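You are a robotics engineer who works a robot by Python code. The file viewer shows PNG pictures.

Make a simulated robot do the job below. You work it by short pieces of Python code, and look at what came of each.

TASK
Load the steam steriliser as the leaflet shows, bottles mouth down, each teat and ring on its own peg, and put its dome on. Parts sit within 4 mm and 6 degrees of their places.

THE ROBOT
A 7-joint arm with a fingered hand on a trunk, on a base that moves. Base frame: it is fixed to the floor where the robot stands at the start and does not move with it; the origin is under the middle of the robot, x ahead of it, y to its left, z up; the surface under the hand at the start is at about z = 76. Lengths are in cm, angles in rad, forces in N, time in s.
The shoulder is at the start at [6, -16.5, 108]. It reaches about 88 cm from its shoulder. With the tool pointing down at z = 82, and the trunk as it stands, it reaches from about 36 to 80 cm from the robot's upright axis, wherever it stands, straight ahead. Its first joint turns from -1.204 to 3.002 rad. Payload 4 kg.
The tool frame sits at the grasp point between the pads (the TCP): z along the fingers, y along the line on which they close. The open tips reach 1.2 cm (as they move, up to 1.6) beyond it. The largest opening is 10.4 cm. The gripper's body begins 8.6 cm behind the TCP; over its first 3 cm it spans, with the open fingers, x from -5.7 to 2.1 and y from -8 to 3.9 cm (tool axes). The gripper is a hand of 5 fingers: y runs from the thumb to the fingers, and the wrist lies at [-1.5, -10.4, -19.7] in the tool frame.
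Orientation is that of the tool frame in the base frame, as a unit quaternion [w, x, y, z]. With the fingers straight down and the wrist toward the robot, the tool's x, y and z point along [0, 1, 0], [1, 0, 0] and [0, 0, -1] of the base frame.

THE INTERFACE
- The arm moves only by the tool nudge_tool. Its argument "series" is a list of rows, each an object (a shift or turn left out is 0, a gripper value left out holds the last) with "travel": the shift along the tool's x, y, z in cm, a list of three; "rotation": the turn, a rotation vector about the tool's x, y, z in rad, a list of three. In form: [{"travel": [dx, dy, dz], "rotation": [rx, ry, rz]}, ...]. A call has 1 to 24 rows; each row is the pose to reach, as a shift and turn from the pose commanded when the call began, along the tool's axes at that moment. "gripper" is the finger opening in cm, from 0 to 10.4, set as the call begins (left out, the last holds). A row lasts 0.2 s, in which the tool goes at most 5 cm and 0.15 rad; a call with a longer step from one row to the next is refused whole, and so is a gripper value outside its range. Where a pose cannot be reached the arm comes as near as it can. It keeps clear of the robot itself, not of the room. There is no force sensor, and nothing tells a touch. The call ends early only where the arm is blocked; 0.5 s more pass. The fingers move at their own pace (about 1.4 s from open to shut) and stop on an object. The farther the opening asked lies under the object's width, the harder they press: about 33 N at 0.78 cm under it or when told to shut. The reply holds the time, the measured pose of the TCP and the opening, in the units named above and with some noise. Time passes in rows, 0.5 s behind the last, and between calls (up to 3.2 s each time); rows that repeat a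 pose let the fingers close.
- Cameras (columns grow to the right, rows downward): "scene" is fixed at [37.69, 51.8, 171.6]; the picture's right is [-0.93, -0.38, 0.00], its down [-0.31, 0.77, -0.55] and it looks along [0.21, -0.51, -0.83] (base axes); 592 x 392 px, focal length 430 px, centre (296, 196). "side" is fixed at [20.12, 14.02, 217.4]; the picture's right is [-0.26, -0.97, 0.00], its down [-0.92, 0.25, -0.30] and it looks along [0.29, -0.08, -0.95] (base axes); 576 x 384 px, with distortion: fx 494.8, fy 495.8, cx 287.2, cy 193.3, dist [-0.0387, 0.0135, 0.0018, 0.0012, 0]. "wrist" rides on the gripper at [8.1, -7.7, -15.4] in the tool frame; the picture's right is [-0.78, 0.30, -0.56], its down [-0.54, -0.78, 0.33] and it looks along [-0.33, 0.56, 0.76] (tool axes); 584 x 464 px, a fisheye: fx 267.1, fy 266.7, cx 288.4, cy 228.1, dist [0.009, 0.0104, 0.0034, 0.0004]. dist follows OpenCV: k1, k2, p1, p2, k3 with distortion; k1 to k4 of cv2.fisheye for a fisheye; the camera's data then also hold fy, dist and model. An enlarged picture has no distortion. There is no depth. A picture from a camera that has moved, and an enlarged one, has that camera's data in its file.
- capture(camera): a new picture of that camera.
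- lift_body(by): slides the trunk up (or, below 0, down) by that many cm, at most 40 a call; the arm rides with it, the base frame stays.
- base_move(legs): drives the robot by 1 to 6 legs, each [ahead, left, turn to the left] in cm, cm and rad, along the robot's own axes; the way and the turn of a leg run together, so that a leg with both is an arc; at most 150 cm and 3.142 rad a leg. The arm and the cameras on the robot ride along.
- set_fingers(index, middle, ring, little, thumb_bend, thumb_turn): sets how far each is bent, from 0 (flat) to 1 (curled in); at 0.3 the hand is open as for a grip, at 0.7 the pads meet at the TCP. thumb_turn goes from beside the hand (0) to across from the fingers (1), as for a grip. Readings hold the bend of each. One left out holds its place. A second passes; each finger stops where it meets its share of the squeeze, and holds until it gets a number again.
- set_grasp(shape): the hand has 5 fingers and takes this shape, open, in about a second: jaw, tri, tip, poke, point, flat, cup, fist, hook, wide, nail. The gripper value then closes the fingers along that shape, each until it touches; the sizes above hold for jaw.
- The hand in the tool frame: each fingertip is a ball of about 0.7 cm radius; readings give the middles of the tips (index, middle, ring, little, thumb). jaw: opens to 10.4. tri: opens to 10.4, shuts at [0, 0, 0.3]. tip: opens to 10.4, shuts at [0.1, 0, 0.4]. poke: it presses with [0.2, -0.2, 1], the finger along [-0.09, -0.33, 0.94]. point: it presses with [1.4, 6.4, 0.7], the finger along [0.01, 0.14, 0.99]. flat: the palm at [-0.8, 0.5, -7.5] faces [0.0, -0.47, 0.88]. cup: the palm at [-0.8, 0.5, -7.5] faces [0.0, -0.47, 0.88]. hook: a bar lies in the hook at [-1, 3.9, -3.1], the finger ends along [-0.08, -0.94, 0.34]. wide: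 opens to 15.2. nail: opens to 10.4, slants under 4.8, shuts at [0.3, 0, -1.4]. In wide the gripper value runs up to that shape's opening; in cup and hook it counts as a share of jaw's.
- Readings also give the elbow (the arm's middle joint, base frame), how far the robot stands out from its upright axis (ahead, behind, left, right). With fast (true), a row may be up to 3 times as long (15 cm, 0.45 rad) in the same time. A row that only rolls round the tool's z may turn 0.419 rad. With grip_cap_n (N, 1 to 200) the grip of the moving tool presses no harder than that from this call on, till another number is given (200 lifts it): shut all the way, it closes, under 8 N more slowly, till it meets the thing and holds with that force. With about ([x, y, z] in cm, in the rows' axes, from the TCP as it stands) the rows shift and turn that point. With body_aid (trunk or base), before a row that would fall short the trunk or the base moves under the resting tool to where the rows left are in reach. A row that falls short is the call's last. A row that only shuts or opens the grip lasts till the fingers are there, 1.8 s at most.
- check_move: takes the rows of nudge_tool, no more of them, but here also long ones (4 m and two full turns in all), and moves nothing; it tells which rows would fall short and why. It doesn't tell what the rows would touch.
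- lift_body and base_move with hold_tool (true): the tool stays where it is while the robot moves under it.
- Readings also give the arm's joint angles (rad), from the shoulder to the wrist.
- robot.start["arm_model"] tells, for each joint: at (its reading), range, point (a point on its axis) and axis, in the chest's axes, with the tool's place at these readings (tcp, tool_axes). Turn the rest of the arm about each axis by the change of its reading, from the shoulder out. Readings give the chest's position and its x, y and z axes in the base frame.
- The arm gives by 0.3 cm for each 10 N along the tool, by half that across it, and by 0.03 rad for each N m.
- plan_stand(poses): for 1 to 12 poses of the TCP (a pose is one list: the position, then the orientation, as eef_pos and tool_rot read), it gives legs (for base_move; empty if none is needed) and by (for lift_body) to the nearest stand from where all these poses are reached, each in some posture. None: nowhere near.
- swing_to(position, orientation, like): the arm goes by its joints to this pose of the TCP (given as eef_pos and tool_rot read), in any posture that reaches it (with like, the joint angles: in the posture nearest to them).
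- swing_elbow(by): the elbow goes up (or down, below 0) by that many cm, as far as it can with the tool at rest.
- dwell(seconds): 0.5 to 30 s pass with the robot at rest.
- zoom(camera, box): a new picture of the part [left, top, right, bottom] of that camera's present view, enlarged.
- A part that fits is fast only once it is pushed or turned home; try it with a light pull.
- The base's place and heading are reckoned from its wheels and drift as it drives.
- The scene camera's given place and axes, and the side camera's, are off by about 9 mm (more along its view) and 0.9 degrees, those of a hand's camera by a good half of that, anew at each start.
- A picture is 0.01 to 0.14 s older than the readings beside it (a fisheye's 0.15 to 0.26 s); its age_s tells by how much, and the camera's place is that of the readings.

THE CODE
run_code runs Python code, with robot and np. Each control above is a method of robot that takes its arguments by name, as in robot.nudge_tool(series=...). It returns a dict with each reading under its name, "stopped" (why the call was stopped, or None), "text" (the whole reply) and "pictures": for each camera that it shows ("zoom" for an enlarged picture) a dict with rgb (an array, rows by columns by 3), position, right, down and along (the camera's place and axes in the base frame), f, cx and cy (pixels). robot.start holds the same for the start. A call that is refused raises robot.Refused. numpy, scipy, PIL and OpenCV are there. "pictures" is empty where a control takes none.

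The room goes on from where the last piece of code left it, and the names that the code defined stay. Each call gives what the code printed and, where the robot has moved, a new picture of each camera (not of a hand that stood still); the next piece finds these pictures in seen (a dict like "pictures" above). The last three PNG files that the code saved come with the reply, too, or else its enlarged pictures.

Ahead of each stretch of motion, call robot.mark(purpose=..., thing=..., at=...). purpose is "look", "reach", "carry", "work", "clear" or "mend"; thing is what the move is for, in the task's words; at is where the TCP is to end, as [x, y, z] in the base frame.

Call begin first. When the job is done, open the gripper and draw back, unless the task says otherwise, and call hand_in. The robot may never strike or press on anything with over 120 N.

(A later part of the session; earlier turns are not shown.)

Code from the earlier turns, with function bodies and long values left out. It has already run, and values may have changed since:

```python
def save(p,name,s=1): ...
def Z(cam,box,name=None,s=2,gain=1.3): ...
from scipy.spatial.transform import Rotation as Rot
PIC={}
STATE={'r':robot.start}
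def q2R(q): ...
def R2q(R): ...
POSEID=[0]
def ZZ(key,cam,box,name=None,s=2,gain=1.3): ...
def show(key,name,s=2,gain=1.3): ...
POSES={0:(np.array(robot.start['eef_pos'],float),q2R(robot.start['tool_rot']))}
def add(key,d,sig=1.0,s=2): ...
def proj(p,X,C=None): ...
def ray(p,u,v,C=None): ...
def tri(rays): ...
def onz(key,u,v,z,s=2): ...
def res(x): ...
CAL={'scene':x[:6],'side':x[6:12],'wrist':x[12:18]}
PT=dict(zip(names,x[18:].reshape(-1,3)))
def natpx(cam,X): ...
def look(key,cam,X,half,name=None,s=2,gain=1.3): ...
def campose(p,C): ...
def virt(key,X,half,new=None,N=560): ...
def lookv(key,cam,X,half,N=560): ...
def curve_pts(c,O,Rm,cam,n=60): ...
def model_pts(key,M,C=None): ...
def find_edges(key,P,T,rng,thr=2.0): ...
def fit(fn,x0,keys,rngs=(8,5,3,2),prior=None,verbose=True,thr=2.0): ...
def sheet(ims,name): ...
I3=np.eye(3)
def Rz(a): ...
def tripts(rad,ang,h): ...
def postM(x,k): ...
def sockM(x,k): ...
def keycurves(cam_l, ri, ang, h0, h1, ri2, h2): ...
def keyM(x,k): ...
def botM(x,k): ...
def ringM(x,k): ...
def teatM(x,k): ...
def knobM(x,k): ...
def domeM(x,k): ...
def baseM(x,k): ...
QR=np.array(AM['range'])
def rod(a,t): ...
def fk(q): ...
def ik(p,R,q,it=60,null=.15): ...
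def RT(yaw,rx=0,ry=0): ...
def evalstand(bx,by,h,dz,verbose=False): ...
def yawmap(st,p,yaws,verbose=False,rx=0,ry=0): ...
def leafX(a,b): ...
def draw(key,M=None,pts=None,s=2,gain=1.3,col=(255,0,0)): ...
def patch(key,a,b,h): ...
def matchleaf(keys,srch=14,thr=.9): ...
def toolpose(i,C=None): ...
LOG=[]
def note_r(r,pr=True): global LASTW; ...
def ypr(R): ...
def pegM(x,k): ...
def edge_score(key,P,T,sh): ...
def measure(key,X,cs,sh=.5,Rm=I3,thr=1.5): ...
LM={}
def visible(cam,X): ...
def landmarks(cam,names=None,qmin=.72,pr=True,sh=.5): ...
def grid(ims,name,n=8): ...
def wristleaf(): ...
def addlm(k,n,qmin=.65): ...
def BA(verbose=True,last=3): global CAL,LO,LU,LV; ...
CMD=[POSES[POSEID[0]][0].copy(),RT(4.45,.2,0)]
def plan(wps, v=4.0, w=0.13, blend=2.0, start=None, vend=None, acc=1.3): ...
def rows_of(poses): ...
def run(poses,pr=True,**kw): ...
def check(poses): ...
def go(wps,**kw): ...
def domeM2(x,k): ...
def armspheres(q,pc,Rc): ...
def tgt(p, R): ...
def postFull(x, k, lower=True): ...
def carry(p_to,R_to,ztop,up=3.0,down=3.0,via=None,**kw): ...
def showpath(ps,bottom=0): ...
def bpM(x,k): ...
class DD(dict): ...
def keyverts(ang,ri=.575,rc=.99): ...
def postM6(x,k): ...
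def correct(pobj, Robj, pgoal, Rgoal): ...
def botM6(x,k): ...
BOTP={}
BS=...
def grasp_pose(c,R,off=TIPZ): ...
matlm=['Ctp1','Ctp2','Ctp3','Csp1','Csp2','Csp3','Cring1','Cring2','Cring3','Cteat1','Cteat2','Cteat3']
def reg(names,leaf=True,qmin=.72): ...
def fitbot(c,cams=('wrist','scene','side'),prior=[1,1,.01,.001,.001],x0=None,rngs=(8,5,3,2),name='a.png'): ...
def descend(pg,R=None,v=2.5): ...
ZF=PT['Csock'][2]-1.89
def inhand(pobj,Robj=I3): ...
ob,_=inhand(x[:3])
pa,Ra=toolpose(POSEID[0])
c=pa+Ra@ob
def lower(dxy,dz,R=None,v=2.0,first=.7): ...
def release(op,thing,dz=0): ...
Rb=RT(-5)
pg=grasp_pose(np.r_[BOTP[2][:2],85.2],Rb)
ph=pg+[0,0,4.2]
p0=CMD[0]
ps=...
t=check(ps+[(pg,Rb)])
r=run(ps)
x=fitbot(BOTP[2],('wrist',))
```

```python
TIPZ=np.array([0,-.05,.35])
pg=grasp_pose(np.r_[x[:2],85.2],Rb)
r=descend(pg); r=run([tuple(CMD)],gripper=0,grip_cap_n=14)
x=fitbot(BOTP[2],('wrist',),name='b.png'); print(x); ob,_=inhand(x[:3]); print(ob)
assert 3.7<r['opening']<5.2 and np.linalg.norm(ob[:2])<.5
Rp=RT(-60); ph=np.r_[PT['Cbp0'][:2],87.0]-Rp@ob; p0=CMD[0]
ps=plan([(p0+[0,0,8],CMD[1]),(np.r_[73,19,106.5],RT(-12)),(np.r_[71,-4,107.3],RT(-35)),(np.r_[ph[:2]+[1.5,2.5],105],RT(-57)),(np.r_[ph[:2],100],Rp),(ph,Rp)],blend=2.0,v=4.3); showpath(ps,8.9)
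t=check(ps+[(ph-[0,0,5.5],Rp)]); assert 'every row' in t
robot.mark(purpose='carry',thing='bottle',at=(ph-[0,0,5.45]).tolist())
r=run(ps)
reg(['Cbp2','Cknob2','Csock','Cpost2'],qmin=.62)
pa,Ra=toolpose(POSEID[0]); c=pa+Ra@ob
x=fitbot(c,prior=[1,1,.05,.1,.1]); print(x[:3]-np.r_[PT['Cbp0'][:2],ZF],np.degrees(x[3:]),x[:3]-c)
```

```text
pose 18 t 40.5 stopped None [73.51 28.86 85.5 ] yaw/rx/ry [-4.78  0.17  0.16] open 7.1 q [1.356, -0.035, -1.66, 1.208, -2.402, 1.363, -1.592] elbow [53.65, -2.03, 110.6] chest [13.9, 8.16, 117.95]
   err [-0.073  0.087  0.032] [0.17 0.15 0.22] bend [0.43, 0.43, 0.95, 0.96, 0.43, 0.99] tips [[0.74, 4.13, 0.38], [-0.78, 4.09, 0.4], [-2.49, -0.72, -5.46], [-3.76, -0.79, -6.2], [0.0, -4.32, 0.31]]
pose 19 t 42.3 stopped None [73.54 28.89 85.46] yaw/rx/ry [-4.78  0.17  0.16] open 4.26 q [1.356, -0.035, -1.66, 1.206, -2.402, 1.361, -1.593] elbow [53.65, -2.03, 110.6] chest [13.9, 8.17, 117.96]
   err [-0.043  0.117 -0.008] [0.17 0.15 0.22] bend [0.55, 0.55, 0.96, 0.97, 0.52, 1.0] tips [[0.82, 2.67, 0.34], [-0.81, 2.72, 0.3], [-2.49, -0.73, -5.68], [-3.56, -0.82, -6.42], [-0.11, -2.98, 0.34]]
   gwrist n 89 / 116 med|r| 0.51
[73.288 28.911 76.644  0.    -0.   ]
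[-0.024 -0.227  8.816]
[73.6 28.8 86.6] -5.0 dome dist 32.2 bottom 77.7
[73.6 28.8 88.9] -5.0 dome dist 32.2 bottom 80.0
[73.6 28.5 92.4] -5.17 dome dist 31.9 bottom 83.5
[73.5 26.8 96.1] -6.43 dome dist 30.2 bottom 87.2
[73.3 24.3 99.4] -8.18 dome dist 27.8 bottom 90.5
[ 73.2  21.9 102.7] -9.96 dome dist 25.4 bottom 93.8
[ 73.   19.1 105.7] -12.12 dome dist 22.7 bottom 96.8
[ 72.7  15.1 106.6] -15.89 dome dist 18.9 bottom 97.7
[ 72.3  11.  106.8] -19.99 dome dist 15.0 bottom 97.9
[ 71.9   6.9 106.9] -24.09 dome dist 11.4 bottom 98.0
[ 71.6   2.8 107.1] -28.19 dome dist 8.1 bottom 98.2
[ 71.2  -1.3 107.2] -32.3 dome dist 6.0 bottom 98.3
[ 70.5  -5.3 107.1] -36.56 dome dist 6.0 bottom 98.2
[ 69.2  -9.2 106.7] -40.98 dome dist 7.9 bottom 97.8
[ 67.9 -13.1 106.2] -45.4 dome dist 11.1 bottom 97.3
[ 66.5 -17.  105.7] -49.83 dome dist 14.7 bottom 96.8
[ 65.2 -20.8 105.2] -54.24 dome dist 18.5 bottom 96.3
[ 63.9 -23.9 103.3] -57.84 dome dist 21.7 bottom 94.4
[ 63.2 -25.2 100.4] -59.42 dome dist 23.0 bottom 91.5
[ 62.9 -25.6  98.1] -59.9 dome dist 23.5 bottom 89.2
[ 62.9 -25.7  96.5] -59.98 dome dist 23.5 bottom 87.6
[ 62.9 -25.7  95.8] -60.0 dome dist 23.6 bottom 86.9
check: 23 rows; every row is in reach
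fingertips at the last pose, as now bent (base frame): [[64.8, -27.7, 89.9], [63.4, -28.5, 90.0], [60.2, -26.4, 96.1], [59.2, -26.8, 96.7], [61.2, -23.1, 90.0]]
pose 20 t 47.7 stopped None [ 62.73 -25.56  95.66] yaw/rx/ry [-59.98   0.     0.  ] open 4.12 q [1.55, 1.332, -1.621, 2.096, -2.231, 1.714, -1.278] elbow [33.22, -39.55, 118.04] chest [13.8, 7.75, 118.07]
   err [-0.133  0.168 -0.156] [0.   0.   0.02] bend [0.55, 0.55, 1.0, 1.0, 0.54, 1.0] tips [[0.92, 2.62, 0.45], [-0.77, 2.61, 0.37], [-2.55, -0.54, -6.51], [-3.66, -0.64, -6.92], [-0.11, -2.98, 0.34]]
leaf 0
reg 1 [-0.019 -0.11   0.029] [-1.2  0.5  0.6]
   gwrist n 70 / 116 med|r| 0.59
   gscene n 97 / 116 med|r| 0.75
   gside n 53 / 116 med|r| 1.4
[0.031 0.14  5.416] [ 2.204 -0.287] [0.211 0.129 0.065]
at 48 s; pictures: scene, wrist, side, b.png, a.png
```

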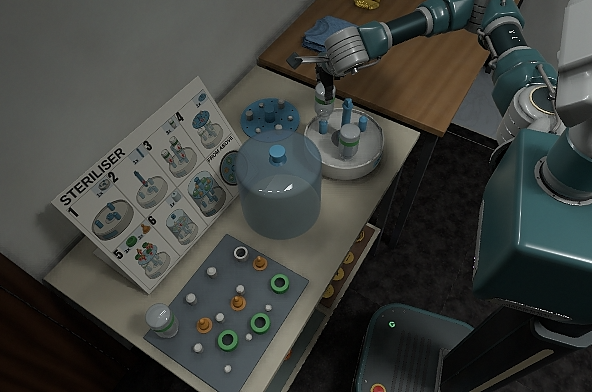

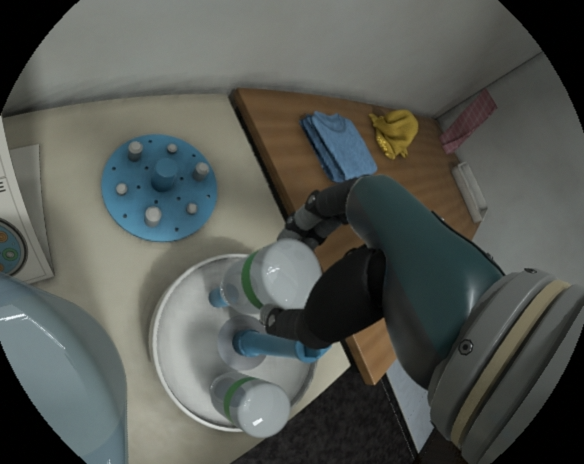

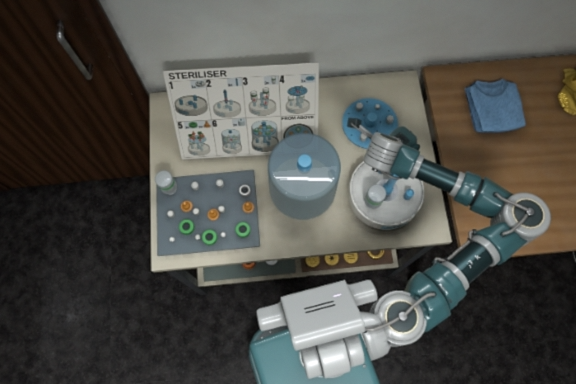

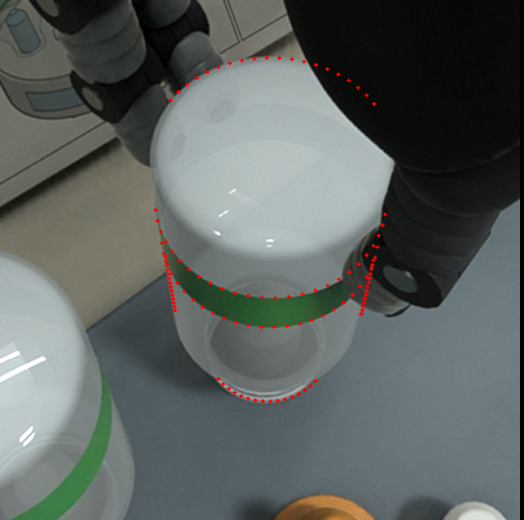

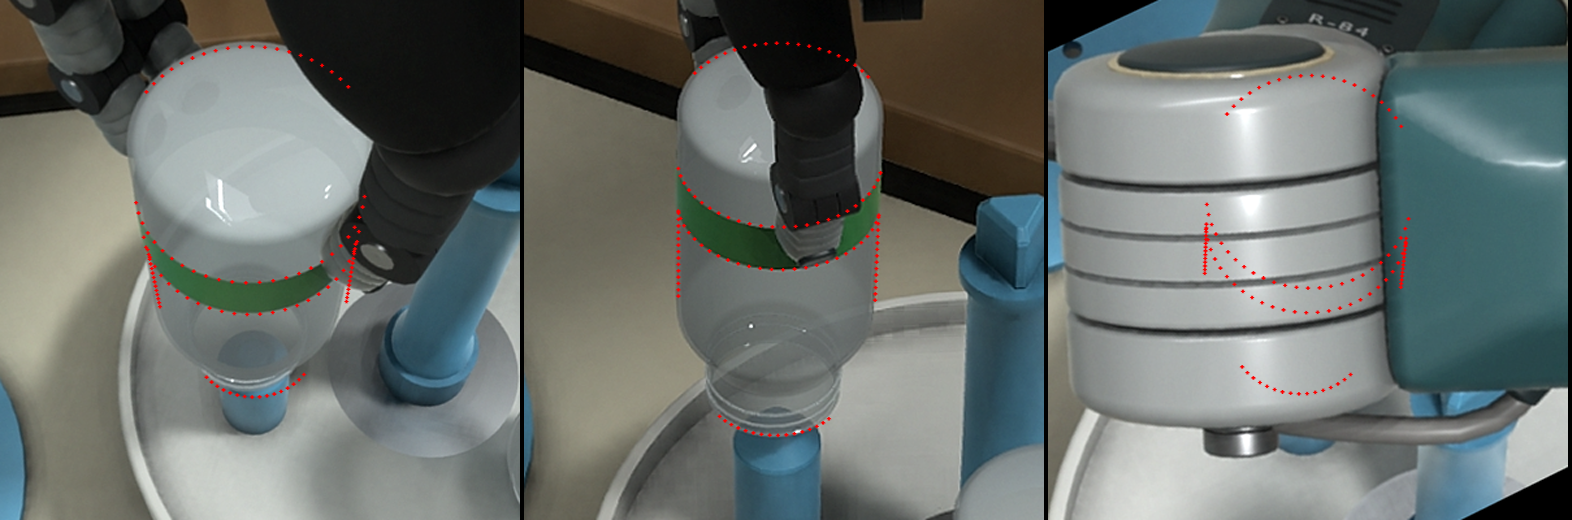

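```python
def u2(a): return np.array([np.cos(a),np.sin(a)])
TS=dict(R=8.5,rp=6.0,rt=.95,ht=2.3,rs=.74,hs=.6,rh=1.6,hh=4.0)
def traycurves(x,k):
    cs=[('circ',x[0],0,(100,260)),('circ',x[0],-x[8],(-60,60)),('circ',x[6],0,(-80,80)),('circ',x[6]-.06,x[7],(100,260))]
    for i in range(3):
        cs+=[('circ',x[2],x[3],(-170,170),x[1]*u2(i*2*np.pi/3)),('circ',x[2],0,(-70,70),x[1]*u2(i*2*np.pi/3)),('circ',x[4],x[5],(-170,170),x[1]*u2(i*2*np.pi/3+np.pi/3))]
    return cs
def trayM(x,k): return [(x[:3],Rz(x[3]),traycurves(x[4:],k))]
c=np.mean([PT['h%d'%i] for i in range(1,7)],0); print(c)
lookv('w20_tray','wrist',c+[0,0,1],10)
xt=fit(trayM,np.r_[c,np.radians(20.6),8.5,6.0,.95,2.3,.74,.6,1.6,4.0,.3],['sc10_tray','si10_tray','w10_tray'],rngs=(6,4,3,2)); print(xt,np.degrees(xt[3])); TSH=xt[4:].copy()
sheet([draw(k,trayM(xt,k),s=1.1) for k in('sc10_tray','si10_tray','w20_tray')],'b.png')
for i in range(3):
    for nm,off,cs in(('CT%d'%i,np.r_[TSH[1]*u2(xt[3]+i*2*np.pi/3),TSH[3]],[('circ',TSH[2],0,'all')]),('CS%d'%i,np.r_[TSH[1]*u2(xt[3]+i*2*np.pi/3+np.pi/3),TSH[5]],[('circ',TSH[4],0,'all')])):
        PT[nm]=xt[:3]+off; LM[nm]=(PT[nm].copy(),cs,2)
        print(nm,[addlm(k,nm,.75) for k in('sc10_tray','si10_tray','w10_tray')])
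traylm=['CT0','CT1','CT2','CS0','CS1','CS2']
reg(traylm+['Cpost2'],leaf=False)
BS[3]=1.68;BS[4]=0.0
pa,Ra=toolpose(POSEID[0]); c=pa+Ra@ob
x=fitbot(c,('wrist','scene'),prior=[1,1,.05,.1,.1],rngs=(10,8,5,3,2)); print(x[:3]-np.r_[PT['Cbp0'][:2],ZF],np.degrees(x[3:]),x[:3]-c)
```

```text
[ 80.42  -28.643  76.614]
   sc10_tray n 493 / 503 med|r| 0.33
   si10_tray n 493 / 503 med|r| 0.26
   w10_tray n 435 / 503 med|r| 0.44
[ 80.436 -28.671  76.526   0.343   8.772   6.008   1.044   2.211   0.768   0.702   1.597   4.204   0.045] 19.64993505095192
CT0 [np.float64(0.98), np.float64(1.0), np.float64(1.0)]
CS0 [np.float64(0.97), np.float64(1.0), np.float64(0.95)]
CT1 [np.float64(0.83), np.float64(1.0), np.float64(1.0)]
CS1 [np.float64(0.95), np.float64(1.0), np.float64(1.0)]
CT2 [np.float64(0.97), np.float64(0.98), np.float64(0.47)]
CS2 [np.float64(1.0), np.float64(1.0), np.float64(0.38)]
reg 7 [-0.02  -0.113  0.008] [-1.9  0.2  0.4]
   gwrist n 93 / 116 med|r| 0.57
   gscene n 97 / 116 med|r| 0.27
[ 0.15  -0.186  5.437] [ 0.029 -1.016] [ 0.336 -0.194  0.109]
at 48 s; pictures: b.png, a.png
```

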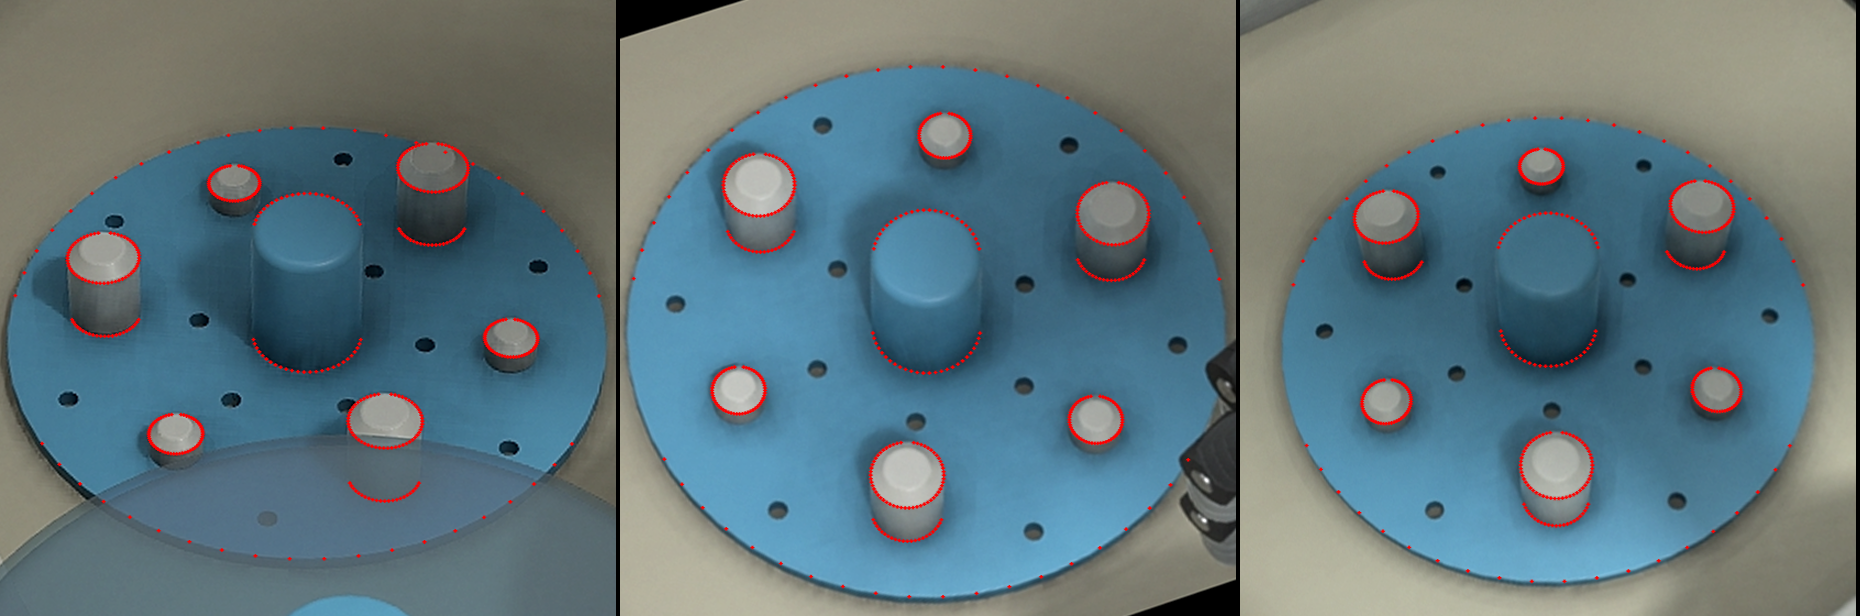

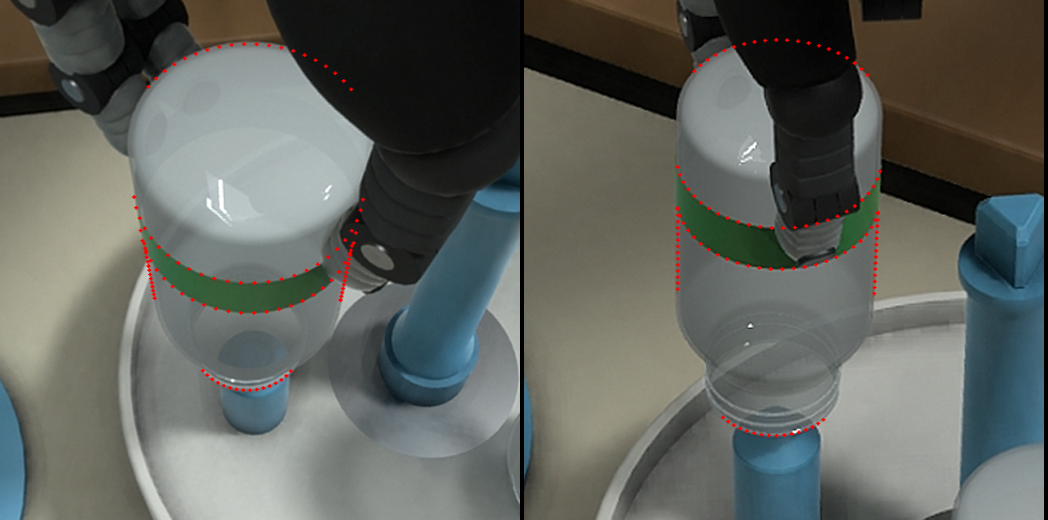

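```python
def place(x,goal,extra=.03,first=.7,v=2.0,Rgoal=I3,Robj=None):
    Ro=Rot.from_rotvec([x[3],x[4],0]).as_matrix() if Robj is None else Robj
    pf,Rf=correct(x[:3],Ro,np.array(goal,float),Rgoal); h=x[2]-goal[2]
    return go([(pf+[0,0,h-first],Rf),(pf-[0,0,extra],Rf)],v=v,blend=.25,vend=(.45,.5),acc=.8)
gA=np.r_[PT['Cbp0'][:2],ZF]
r=place(x,gA)
reg(traylm,leaf=False)
x=fitbot(gA,('wrist','scene'),prior=[1,1,.3,.1,.1]); print(x[:3]-gA,np.degrees(x[3:]))
```

```text
pose 21 t 49.2 stopped None [ 62.73 -25.49  90.29] yaw/rx/ry [-59.98   0.57  -0.8 ] open 4.12 q [1.471, 1.302, -1.709, 2.056, -2.3, 1.613, -1.204] elbow [33.88, -39.31, 116.79] chest [13.87, 7.82, 118.23]
   err [-0.138  0.047 -0.061] [ 0.12 -0.04  0.02] bend [0.55, 0.56, 1.0, 1.0, 0.55, 1.0] tips [[0.82, 2.59, 0.4], [-0.85, 2.63, 0.46], [-2.55, -0.54, -6.51], [-3.66, -0.64, -6.92], [0.1, -3.03, 0.26]]
reg 6 [-0.146 -0.05   0.13 ] [-2.2 -2.6 -0.7]
   gwrist n 84 / 116 med|r| 0.35
   gscene n 83 / 116 med|r| 0.91
[ 0.007 -0.008 -0.016] [ 0.437 -0.239]
at 49 s; pictures: scene, wrist, side, a.png
```

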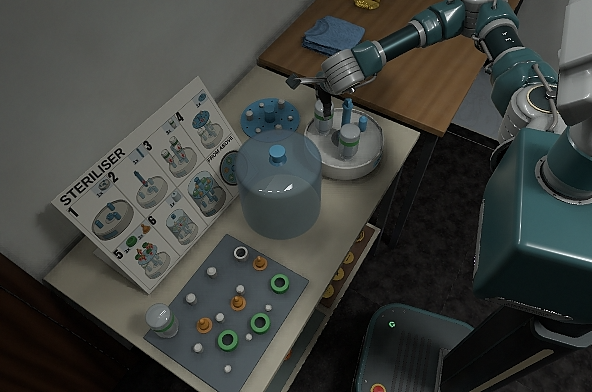

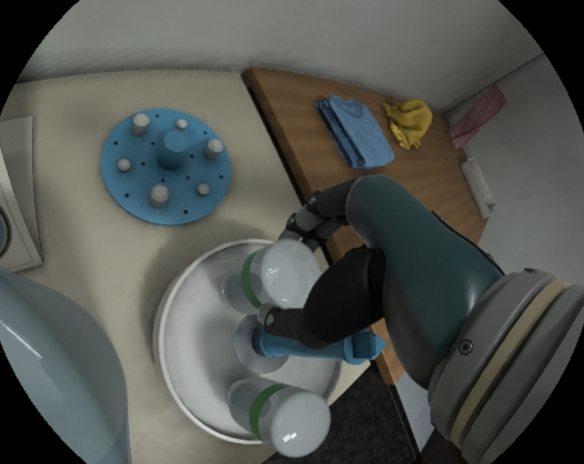

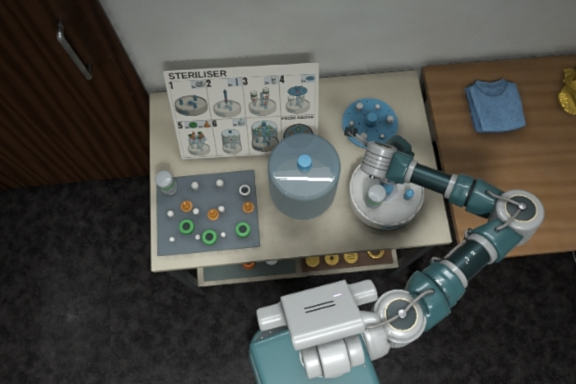

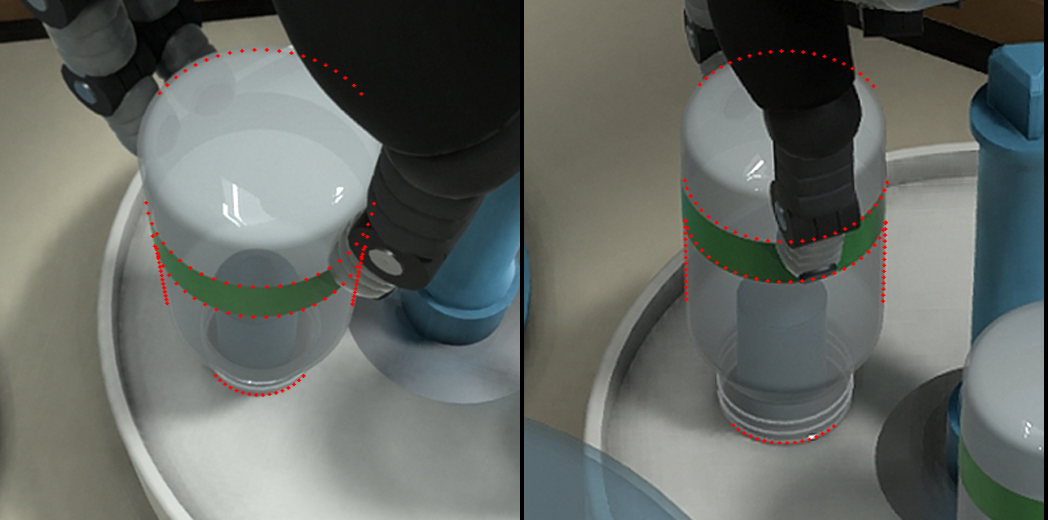

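```python
r=release(7.0,'bottle'); assert r['opening']>6.3
x=fitbot(gA,('wrist','scene'),prior=[1,1,.3,.1,.1],name='b.png'); print('A',x[:3]-gA,np.degrees(x[3:]))
Rb=RT(12); pg=grasp_pose(np.r_[BOTP[1][:2],85.2],Rb); ph=pg+[0,0,4.2]; p0=CMD[0]
ps=plan([(p0+[0,0,8.5],CMD[1]),(np.r_[64.5,-15,102.5],RT(-46)),(np.r_[69,8,102.5],RT(-15)),(np.r_[pg[0]-.8,pg[1]-3.5,98],RT(10)),(np.r_[pg[:2],94],Rb),(ph,Rb)],blend=2.0,v=4.5); showpath(ps,1.2); t=check(ps+[(pg,Rb)])
assert 'every row' in t
robot.mark(purpose='reach',thing='bottle',at=pg.tolist())
r=run(ps)
reg(matlm)
x=fitbot(BOTP[1],('wrist',)); print(x,BOTP[1])
```

```text
released: opening 7.03 t 50.9
   gwrist n 84 / 116 med|r| 0.8
   gscene n 88 / 116 med|r| 0.58
A [-0.124 -0.007  0.248] [-2.066  0.125]
[ 62.9 -25.5  91.5] -60.0 dome dist 23.4 bottom 90.3
[ 62.9 -25.5  93.9] -59.99 dome dist 23.4 bottom 92.7
[ 62.9 -25.2  97.6] -59.52 dome dist 23.0 bottom 96.4
[ 63.4 -21.8 100.1] -55.07 dome dist 19.6 bottom 98.9
[ 64.1 -17.7 101.5] -49.58 dome dist 15.4 bottom 100.3
[ 64.8 -13.4 102.4] -43.9 dome dist 11.2 bottom 101.2
[ 65.7  -9.1 102.5] -38.06 dome dist 6.8 bottom 101.3
[ 66.5  -4.8 102.5] -32.22 dome dist 2.8 bottom 101.3
[ 67.3  -0.4 102.5] -26.38 dome dist 2.8 bottom 101.3
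[ 68.2   3.9 102.5] -20.55 dome dist 6.8 bottom 101.3
[ 69.    8.2 102.3] -15.01 dome dist 11.2 bottom 101.1
[ 69.9  12.5 101.7] -10.47 dome dist 15.5 bottom 100.5
[ 70.7  16.8 100.9] -6.18 dome dist 19.8 bottom 99.7
[ 71.6  21.  100.1] -1.88 dome dist 24.2 bottom 98.9
[72.5 25.3 99.4] 2.41 dome dist 28.5 bottom 98.2
[73.3 29.5 98.6] 6.69 dome dist 32.8 bottom 97.4
[74.1 33.3 97. ] 10.13 dome dist 36.7 bottom 95.8
[74.6 35.5 94.5] 11.52 dome dist 38.9 bottom 93.3
[74.7 36.2 92.1] 11.93 dome dist 39.6 bottom 90.9
[74.7 36.3 90.5] 11.99 dome dist 39.7 bottom 89.3
[74.8 36.3 89.8] 12.0 dome dist 39.7 bottom 88.5
check: 22 rows; every row is in reach
fingertips at the last pose, as now bent (base frame): [[78.5, 38.0, 85.2], [78.9, 36.3, 85.2], [74.5, 33.7, 91.2], [74.6, 32.6, 91.8], [70.4, 35.4, 85.3]]
pose 23 t 55.8 stopped None [74.64 36.28 89.66] yaw/rx/ry [12.25  0.09 -0.07] open 7.03 q [1.449, -0.192, -1.667, 0.983, -2.239, 1.162, -1.927] elbow [52.83, 2.83, 113.89] chest [13.91, 8.16, 118.0]
   err [-0.114 -0.028 -0.09 ] [-0.09  0.07  0.25] bend [0.43, 0.43, 0.95, 0.96, 0.43, 0.99] tips [[0.74, 4.06, 0.32], [-0.82, 4.15, 0.42], [-2.47, -0.67, -5.49], [-3.58, -0.76, -6.19], [0.04, -4.32, 0.27]]
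leaf 7
reg 8 [ 0.053 -0.041  0.004] [ 2.3 -1.5 -7.2]
   gwrist n 106 / 116 med|r| 0.22
[74.806 36.291 76.639 -0.    -0.   ] [74.802 36.319 76.643]
at 56 s; pictures: scene, wrist, side, b.png, a.png
```

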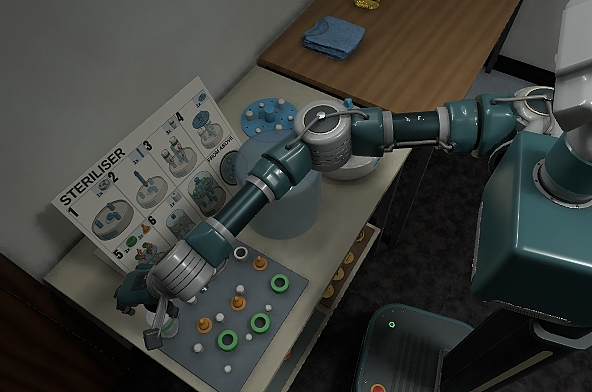

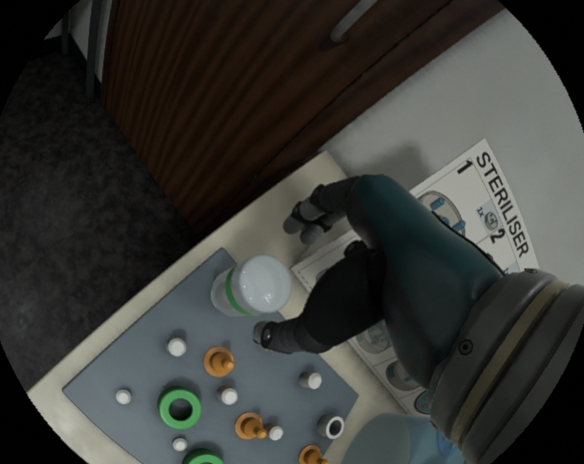

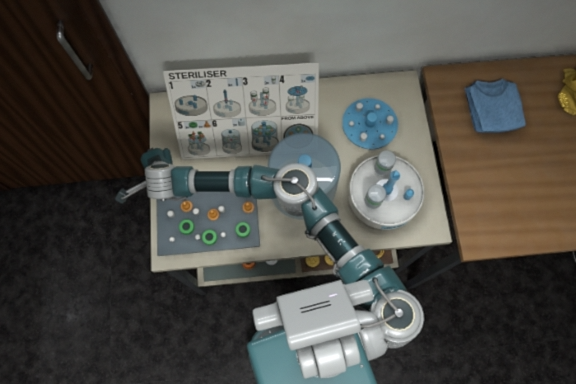

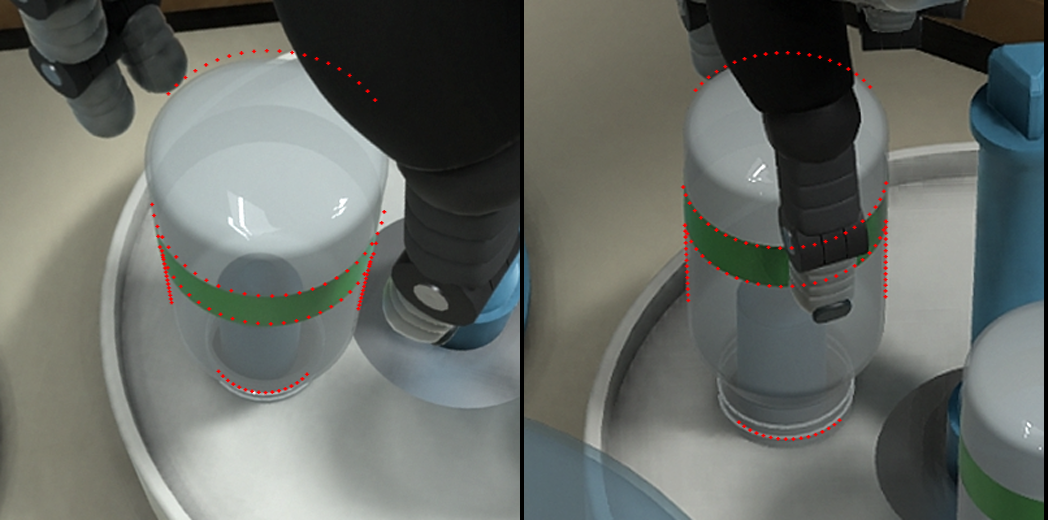

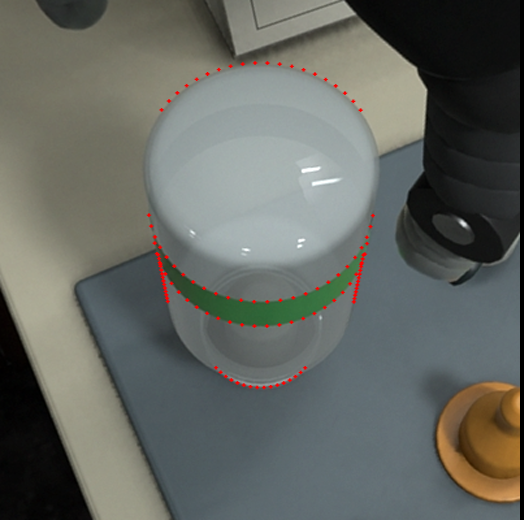

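```python
def seated(peg,cams):
    g=np.r_[PT[peg][:2],ZF]; ks=[]
    for cm in cams: k='h'+cm; lookv(k,cm,g+[0,0,5],6.5,N=400); ks.append(k)
    fn=lambda x,k:[(np.r_[x[:2],ZF],I3,botM6(np.zeros(5),k)[0][2])]
    x=fit(fn,g[:2],ks,rngs=(10,6,4,2),thr=1,verbose=False); print(peg,'offset',x-g[:2]); return [draw(k,fn(x,k),s=1) for k in ks]
sheet(seated('Cbp0',['side'])+seated('Cbp1',['side']),'c.png')
pg=grasp_pose(np.r_[x[:2],85.2],Rb,np.array([0,-.15,.35]))
r=descend(pg); r=run([tuple(CMD)],gripper=0,grip_cap_n=14)
x=fitbot(BOTP[1],('wrist',),name='b.png'); print(x); ob,_=inhand(x[:3]); print(ob)
assert 3.7<r['opening']<5.2 and np.linalg.norm(ob[:2])<.5
Rp=RT(-15); ph=np.r_[PT['Cbp2'][:2],87.0]-Rp@ob; p0=CMD[0]
ps=plan([(p0+[0,0,7],CMD[1]),(np.r_[68,20,106],RT(6)),(np.r_[59.5,-3,107.5],RT(-4)),(np.r_[ph[:2]+[.3,1.2],107.3],RT(-14)),(np.r_[ph[:2],101],Rp),(ph,Rp)],blend=2.0,v=4.7,acc=1.5); showpath(ps,8.9)
t=check(ps[1:]+[(ph-[0,0,5.5],Rp)]); assert 'every row' in t and len(ps)<=24
robot.mark(purpose='carry',thing='bottle',at=(ph-[0,0,5.45]).tolist())
r=run(ps)
reg(traylm+['Cknob2','Cpost2'],qmin=.7)
pa,Ra=toolpose(POSEID[0]); c=pa+Ra@ob
x=fitbot(c,('wrist','scene'),prior=[1,1,.05,.1,.1],rngs=(10,8,5,3,2)); gC=np.r_[PT['Cbp2'][:2],ZF]; print(x[:3]-gC,np.degrees(x[3:]),x[:3]-c)
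```

```text
Cbp0 offset [-0.134  0.068]
Cbp1 offset [ 0.044 -0.076]
pose 24 t 57.9 stopped None [74.84 36.33 85.5 ] yaw/rx/ry [12.18  0.09 -0.07] open 7.03 q [1.386, -0.215, -1.709, 0.916, -2.272, 1.093, -1.916] elbow [52.04, 4.1, 111.73] chest [13.91, 8.15, 118.0]
   err [-0.174 -0.061 -0.136] [-0.09  0.07  0.18] bend [0.43, 0.43, 0.95, 0.96, 0.43, 0.99] tips [[0.74, 4.06, 0.32], [-0.82, 4.15, 0.42], [-2.47, -0.67, -5.49], [-3.58, -0.76, -6.19], [0.04, -4.32, 0.27]]
pose 25 t 59.6 stopped None [74.84 36.32 85.49] yaw/rx/ry [12.25  0.18 -0.14] open 4.12 q [1.386, -0.215, -1.709, 0.916, -2.272, 1.093, -1.916] elbow [52.06, 3.86, 111.6] chest [13.91, 8.16, 118.0]
   err [-0.174 -0.071 -0.146] [-0.18  0.14  0.25] bend [0.56, 0.55, 0.96, 0.97, 0.53, 1.0] tips [[0.88, 2.46, 0.38], [-0.93, 2.63, 0.45], [-2.45, -0.61, -5.56], [-3.61, -0.83, -6.36], [-0.03, -3.08, 0.31]]
   gwrist n 49 / 116 med|r| 0.97
[74.774 36.239 76.642 -0.    -0.   ]
[-0.043 -0.054  8.848]
[75.  36.4 86.9] 12.0 dome dist 39.9 bottom 78.0
[75.  36.4 89.6] 11.99 dome dist 39.8 bottom 80.7
[74.5 35.2 93.3] 11.55 dome dist 38.6 bottom 84.4
[73.1 31.9 96.3] 10.37 dome dist 35.1 bottom 87.4
[71.7 28.6 99. ] 9.14 dome dist 31.5 bottom 90.1
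[ 70.2  25.2 101.8] 7.9 dome dist 27.9 bottom 92.9
[ 68.8  21.8 104.5] 6.65 dome dist 24.3 bottom 95.6
[ 67.2  17.8 106.1] 5.06 dome dist 20.2 bottom 97.2
[ 65.6  13.6 106.4] 3.2 dome dist 15.9 bottom 97.5
[ 64.    9.3 106.7] 1.33 dome dist 11.6 bottom 97.8
[ 62.4   5.  107. ] -0.53 dome dist 7.8 bottom 98.1
[ 60.9   0.7 107.3] -2.4 dome dist 5.3 bottom 98.4
[ 59.4  -3.7 107.5] -4.23 dome dist 6.0 bottom 98.6
[ 58.3  -8.1 107.5] -5.96 dome dist 9.1 bottom 98.6
[ 57.3 -12.6 107.4] -7.67 dome dist 13.0 bottom 98.5
[ 56.3 -17.1 107.4] -9.38 dome dist 17.3 bottom 98.5
[ 55.3 -21.5 107.4] -11.09 dome dist 21.7 bottom 98.5
[ 54.3 -26.  107.3] -12.81 dome dist 26.1 bottom 98.4
[ 53.5 -29.4 105. ] -14.32 dome dist 29.6 bottom 96.1
[ 53.3 -30.1 101.3] -14.85 dome dist 30.3 bottom 92.4
[ 53.3 -30.3  98.5] -14.98 dome dist 30.5 bottom 89.6
[ 53.3 -30.3  96.7] -15.0 dome dist 30.5 bottom 87.8
[ 53.3 -30.3  95.8] -15.0 dome dist 30.5 bottom 86.9
check: 23 rows; every row is in reach
fingertips at the last pose, as now bent (base frame): [[55.8, -30.1, 89.9], [55.4, -31.7, 89.9], [51.8, -32.5, 95.9], [51.4, -33.6, 96.6], [50.1, -29.5, 90.0]]
pose 26 t 65.8 stopped None [ 53.03 -30.38  95.95] yaw/rx/ry [-15.11   0.09   0.07] open 3.93 q [1.463, 1.934, -1.567, 2.316, -2.101, 1.018, -2.253] elbow [13.21, -41.17, 118.99] chest [13.66, 7.76, 117.88]
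   err [-0.24  -0.071  0.102] [ 0.09  0.07 -0.11] bend [0.57, 0.56, 1.0, 1.0, 0.55, 1.0] tips [[0.92, 2.44, 0.43], [-0.83, 2.5, 0.32], [-2.55, -0.5, -6.57], [-3.64, -0.5, -7.14], [0.13, -3.11, 0.21]]
leaf 17
reg 6 [ 0.081  0.123 -0.003] [-0.1 -1.3  2.6]
   gwrist n 94 / 116 med|r| 0.32
   gscene n 102 / 116 med|r| 0.29
[-0.162  0.017  5.389] [ 0.632 -1.039] [-0.023 -0.071 -0.187]
at 66 s; pictures: scene, wrist, side, c.png, b.png, a.png
```

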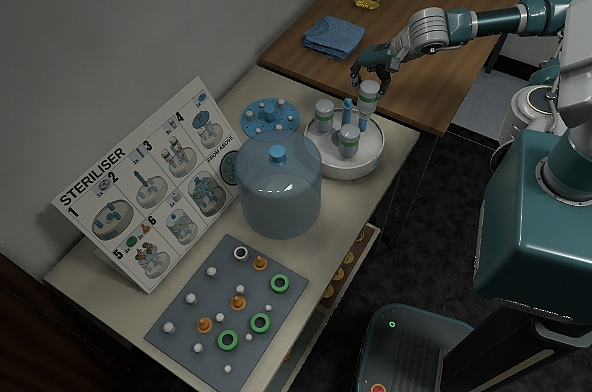

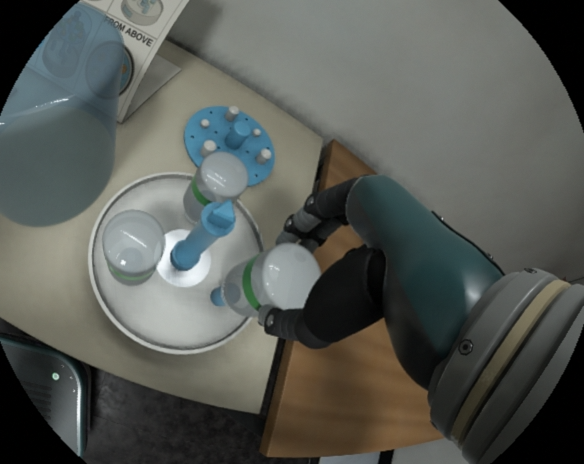

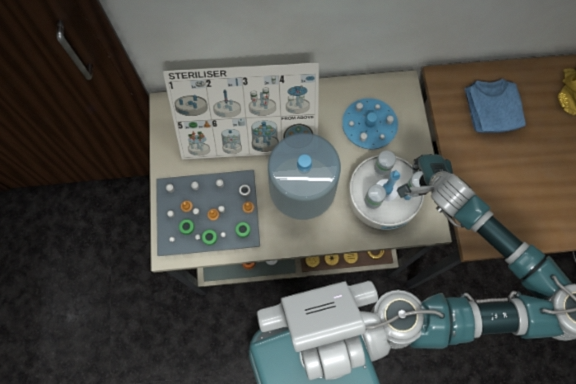

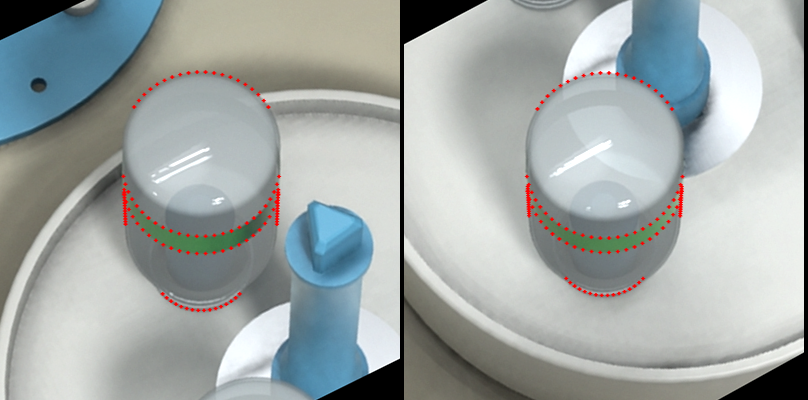

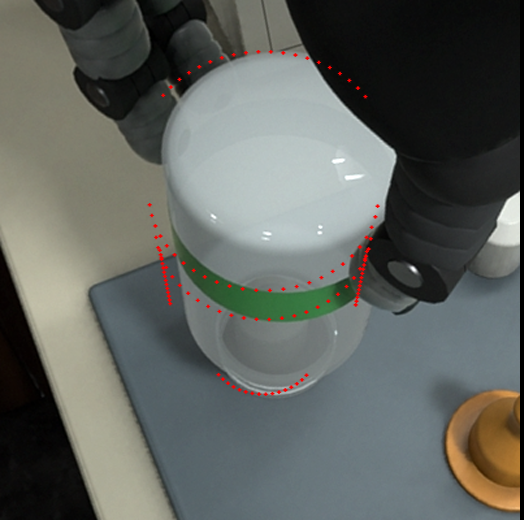

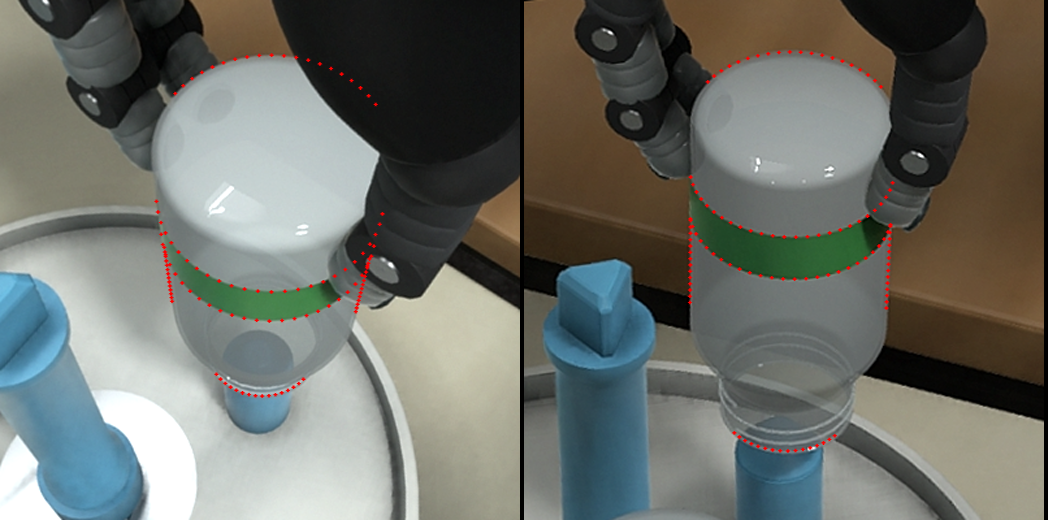

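```python
kc=PT['Cpost2']+[0,0,.8]
for k,cm in(('k26w','wrist'),('k26s','scene'),('k26i','side')): lookv(k,cm,kc,2.2,N=300)
def keyM2(x,k):
    # x: collar top centre, yaw, h1 (chamfer start), h2 (top), scale of top
    V=keyverts(x[3],x[7],x[8]); V0=keyverts(-.06,.585,.95); cam=campose(PIC[k],CAL)[0]-x[:3]; cam=cam/np.hypot(*cam[:2]); z=np.array([0,0,1.]); cs=[('circ',1.35,0,(-120,120))]
    for j in range(6):
        a,b=V[j],V[(j+1)%6]; n=(V0[j]+V0[(j+1)%6]); n/=np.linalg.norm(n); vis=n@cam; N=10 if j%2 else 3
        if vis>.3: cs+=[('seg',a,b,N),('seg',a+x[4]*z,b+x[4]*z,N),('seg',a*x[6]+x[5]*z,b*x[6]+x[5]*z,N)]
        if vis>.6 and j%2==0: cs+=[('seg',a,a+x[4]*z),('seg',b,b+x[4]*z)]
    return [(x[:3],I3,cs)]
xk=fit(keyM2,np.r_[PT['Cpost2'],-.06,1.6,1.8,.72,.585,.95],['k26w','k26s','k26i'],rngs=(5,4,3,2),thr=.7); print(xk,np.degrees(xk[3]))
sheet([draw(k,keyM2(xk,k),s=1.6) for k in('k26w','k26s','k26i')],'b.png')
r=place(x,gC+[.05,0,0])
reg(traylm+['Cknob2','Cpost2'],qmin=.7)
x=fitbot(gC,('wrist','scene'),prior=[1,1,.3,.1,.1]); print(x[:3]-gC,np.degrees(x[3:]))
```

```text
k26w n 92 / 99 med|r| 0.32
   k26s n 97 / 99 med|r| 0.31
   k26i n 88 / 99 med|r| 0.61
[ 56.621 -25.225  93.848  -0.107   1.598   1.743   0.74    0.601   1.01 ] -6.156444906181077
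pose 27 t 67.2 stopped None [ 53.52 -30.28  90.55] yaw/rx/ry [-15.11   1.06  -0.63] open 3.93 q [1.384, 1.869, -1.691, 2.274, -2.278, 0.913, -2.128] elbow [15.31, -41.33, 118.96] chest [13.68, 7.76, 117.88]
   err [-0.125 -0.054  0.126] [ 0.3   0.15 -0.12] bend [0.57, 0.56, 1.0, 1.0, 0.55, 1.0] tips [[0.92, 2.44, 0.43], [-0.83, 2.5, 0.32], [-2.55, -0.5, -6.57], [-3.64, -0.5, -7.14], [0.13, -3.11, 0.21]]
leaf 0
reg 6 [-0.006 -0.045  0.081] [-1.3 -2.   1.3]
   gwrist n 70 / 116 med|r| 0.7
   gscene n 96 / 116 med|r| 0.36
[ 0.148 -0.207 -0.201] [-0.279 -0.249]
at 67 s; pictures: scene, wrist, side, b.png, a.png
```

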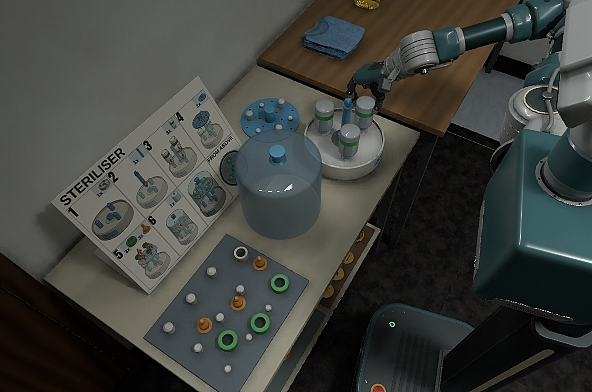

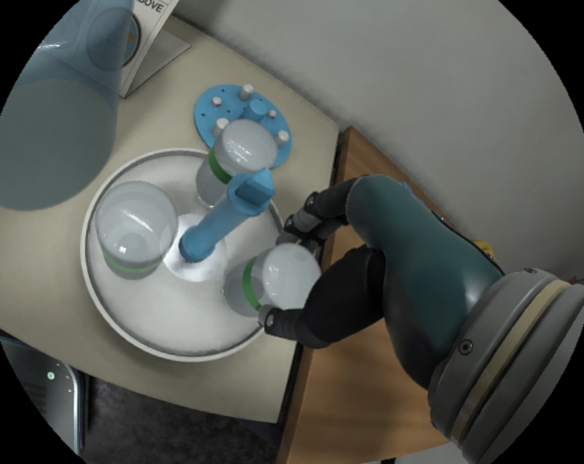

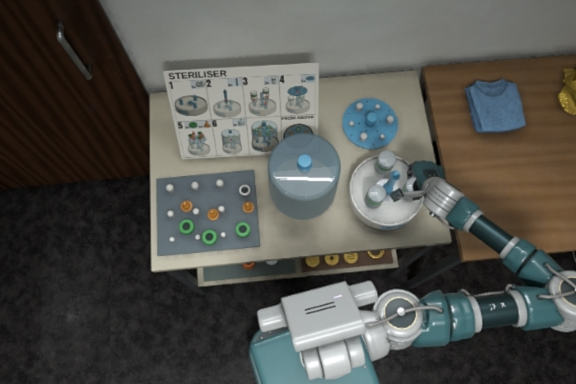

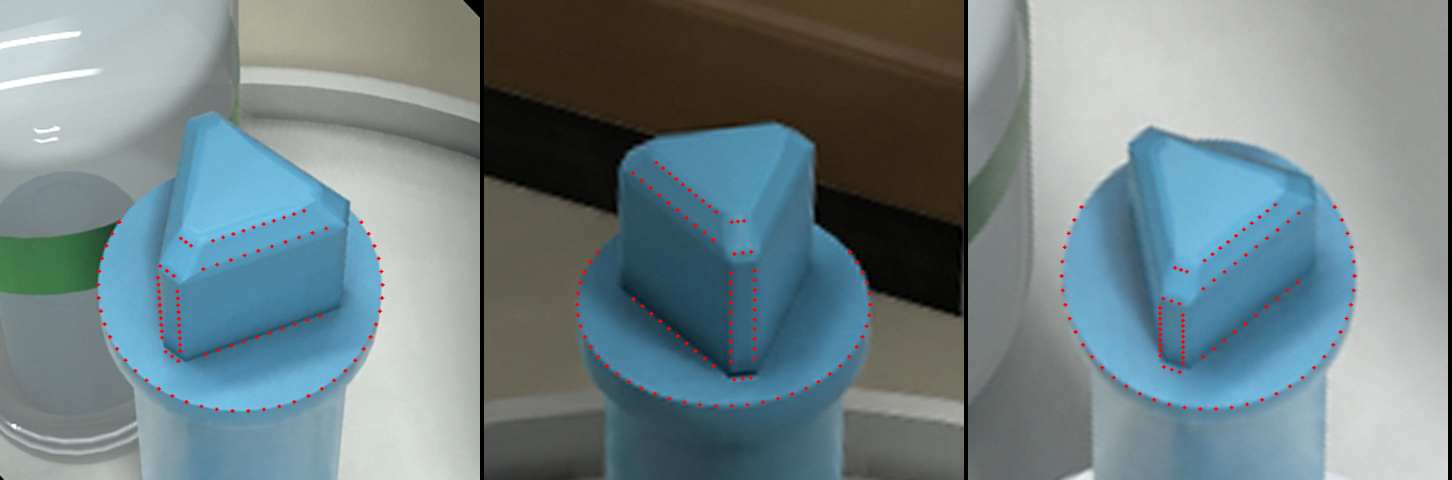

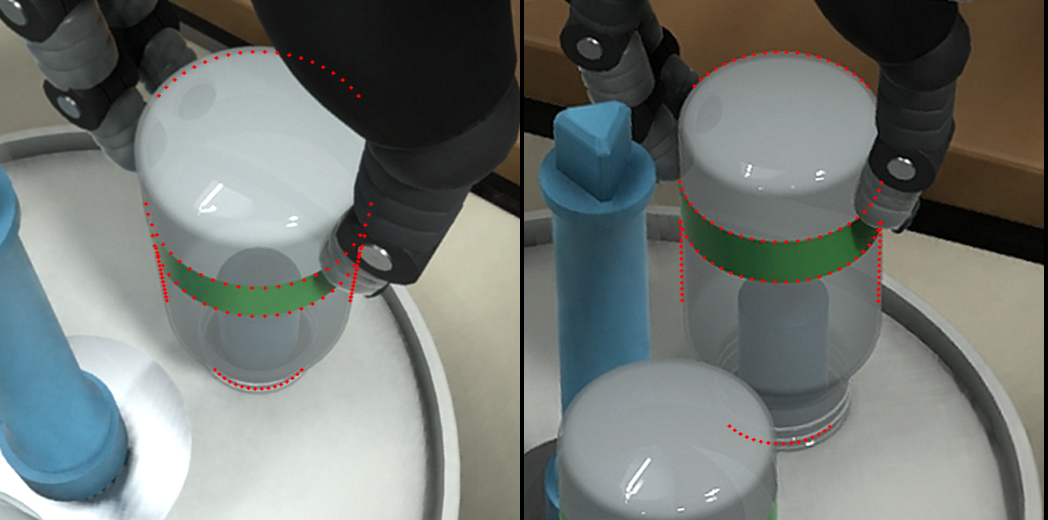

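```python
r=release(6.6,'bottle'); assert r['opening']>6.0
sheet(seated('Cbp2',['scene','wrist']),'c.png'); print(PT['Cpost2'],PT['Csock'])
def chest(r=None):
    r=r or STATE['r']; Rc=np.array(r['chest axes']).T; U,_,Vt=np.linalg.svd(Rc); return np.array(r['chest position']),U@Vt
def follow(q,poses,pc,Rc,Wt=np.ones(7)):
    out=[]
    for p,R in poses:
        pl,Rl=Rc.T@(p-pc),Rc.T@R
        for k in range(12):
            t,Rt,ps,ax=fk(q); e=np.r_[(pl-t)/30,Rot.from_matrix(Rl@Rt.T).as_rotvec()]; J=np.vstack([np.cross(ax,t-ps).T/30,ax.T])*Wt
            dq=Wt*(J.T@np.linalg.solve(J@J.T+1e-4*np.eye(6),e)); q=np.clip(q+dq*min(1,.05/(abs(dq).max()+1e-9)),QR[:,0],QR[:,1])
        out.append(q.copy())
    return out
# test on the logged moves (straight-line stand-in for the path)
for a,b in((2,3),(5,6),(10,11),(16,17),(19,20),(22,23),(25,26)):
    ra,rb=LOG[a-1],LOG[b-1]; pa_,pb_=POSES[a],POSES[b]; ps_=plan([(pa_[0]*[1,1,0]+[0,0,max(104,pa_[0][2])],pa_[1]),(pb_[0]*[1,1,0]+[0,0,104],pb_[1]),pb_],start=pa_,v=3); pc,Rc=chest(rb)
    q=follow(np.array(ra['joint angles']),ps_,pc,Rc)[-1]; print(a,b,(Rc@fk(q)[2][3]+pc).round(1),rb['elbow'])
```

```text
released: opening 6.59 t 69.0
Cbp2 offset [-0.083  0.108]
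[ 56.617 -25.211  93.852] [ 56.616 -25.187  83.358]
2 3 [ 53.1 -18.3 106.1] [53.13, -18.76, 107.9]
5 6 [ 18.5 -42.1 108.9] [18.5, -41.69, 108.5]
10 11 [ 54.4 -10.8 113.2] [54.17, -11.11, 113.29]
16 17 [ 53.9  -2.3 111.4] [53.99, -2.19, 113.28]
19 20 [ 33.3 -39.7 116.7] [33.22, -39.55, 118.04]
22 23 [ 52.9   3.2 113.7] [52.83, 2.83, 113.89]
25 26 [ 12.9 -41.2 117. ] [13.21, -41.17, 118.99]
at 69 s; pictures: scene, wrist, side, c.png
```

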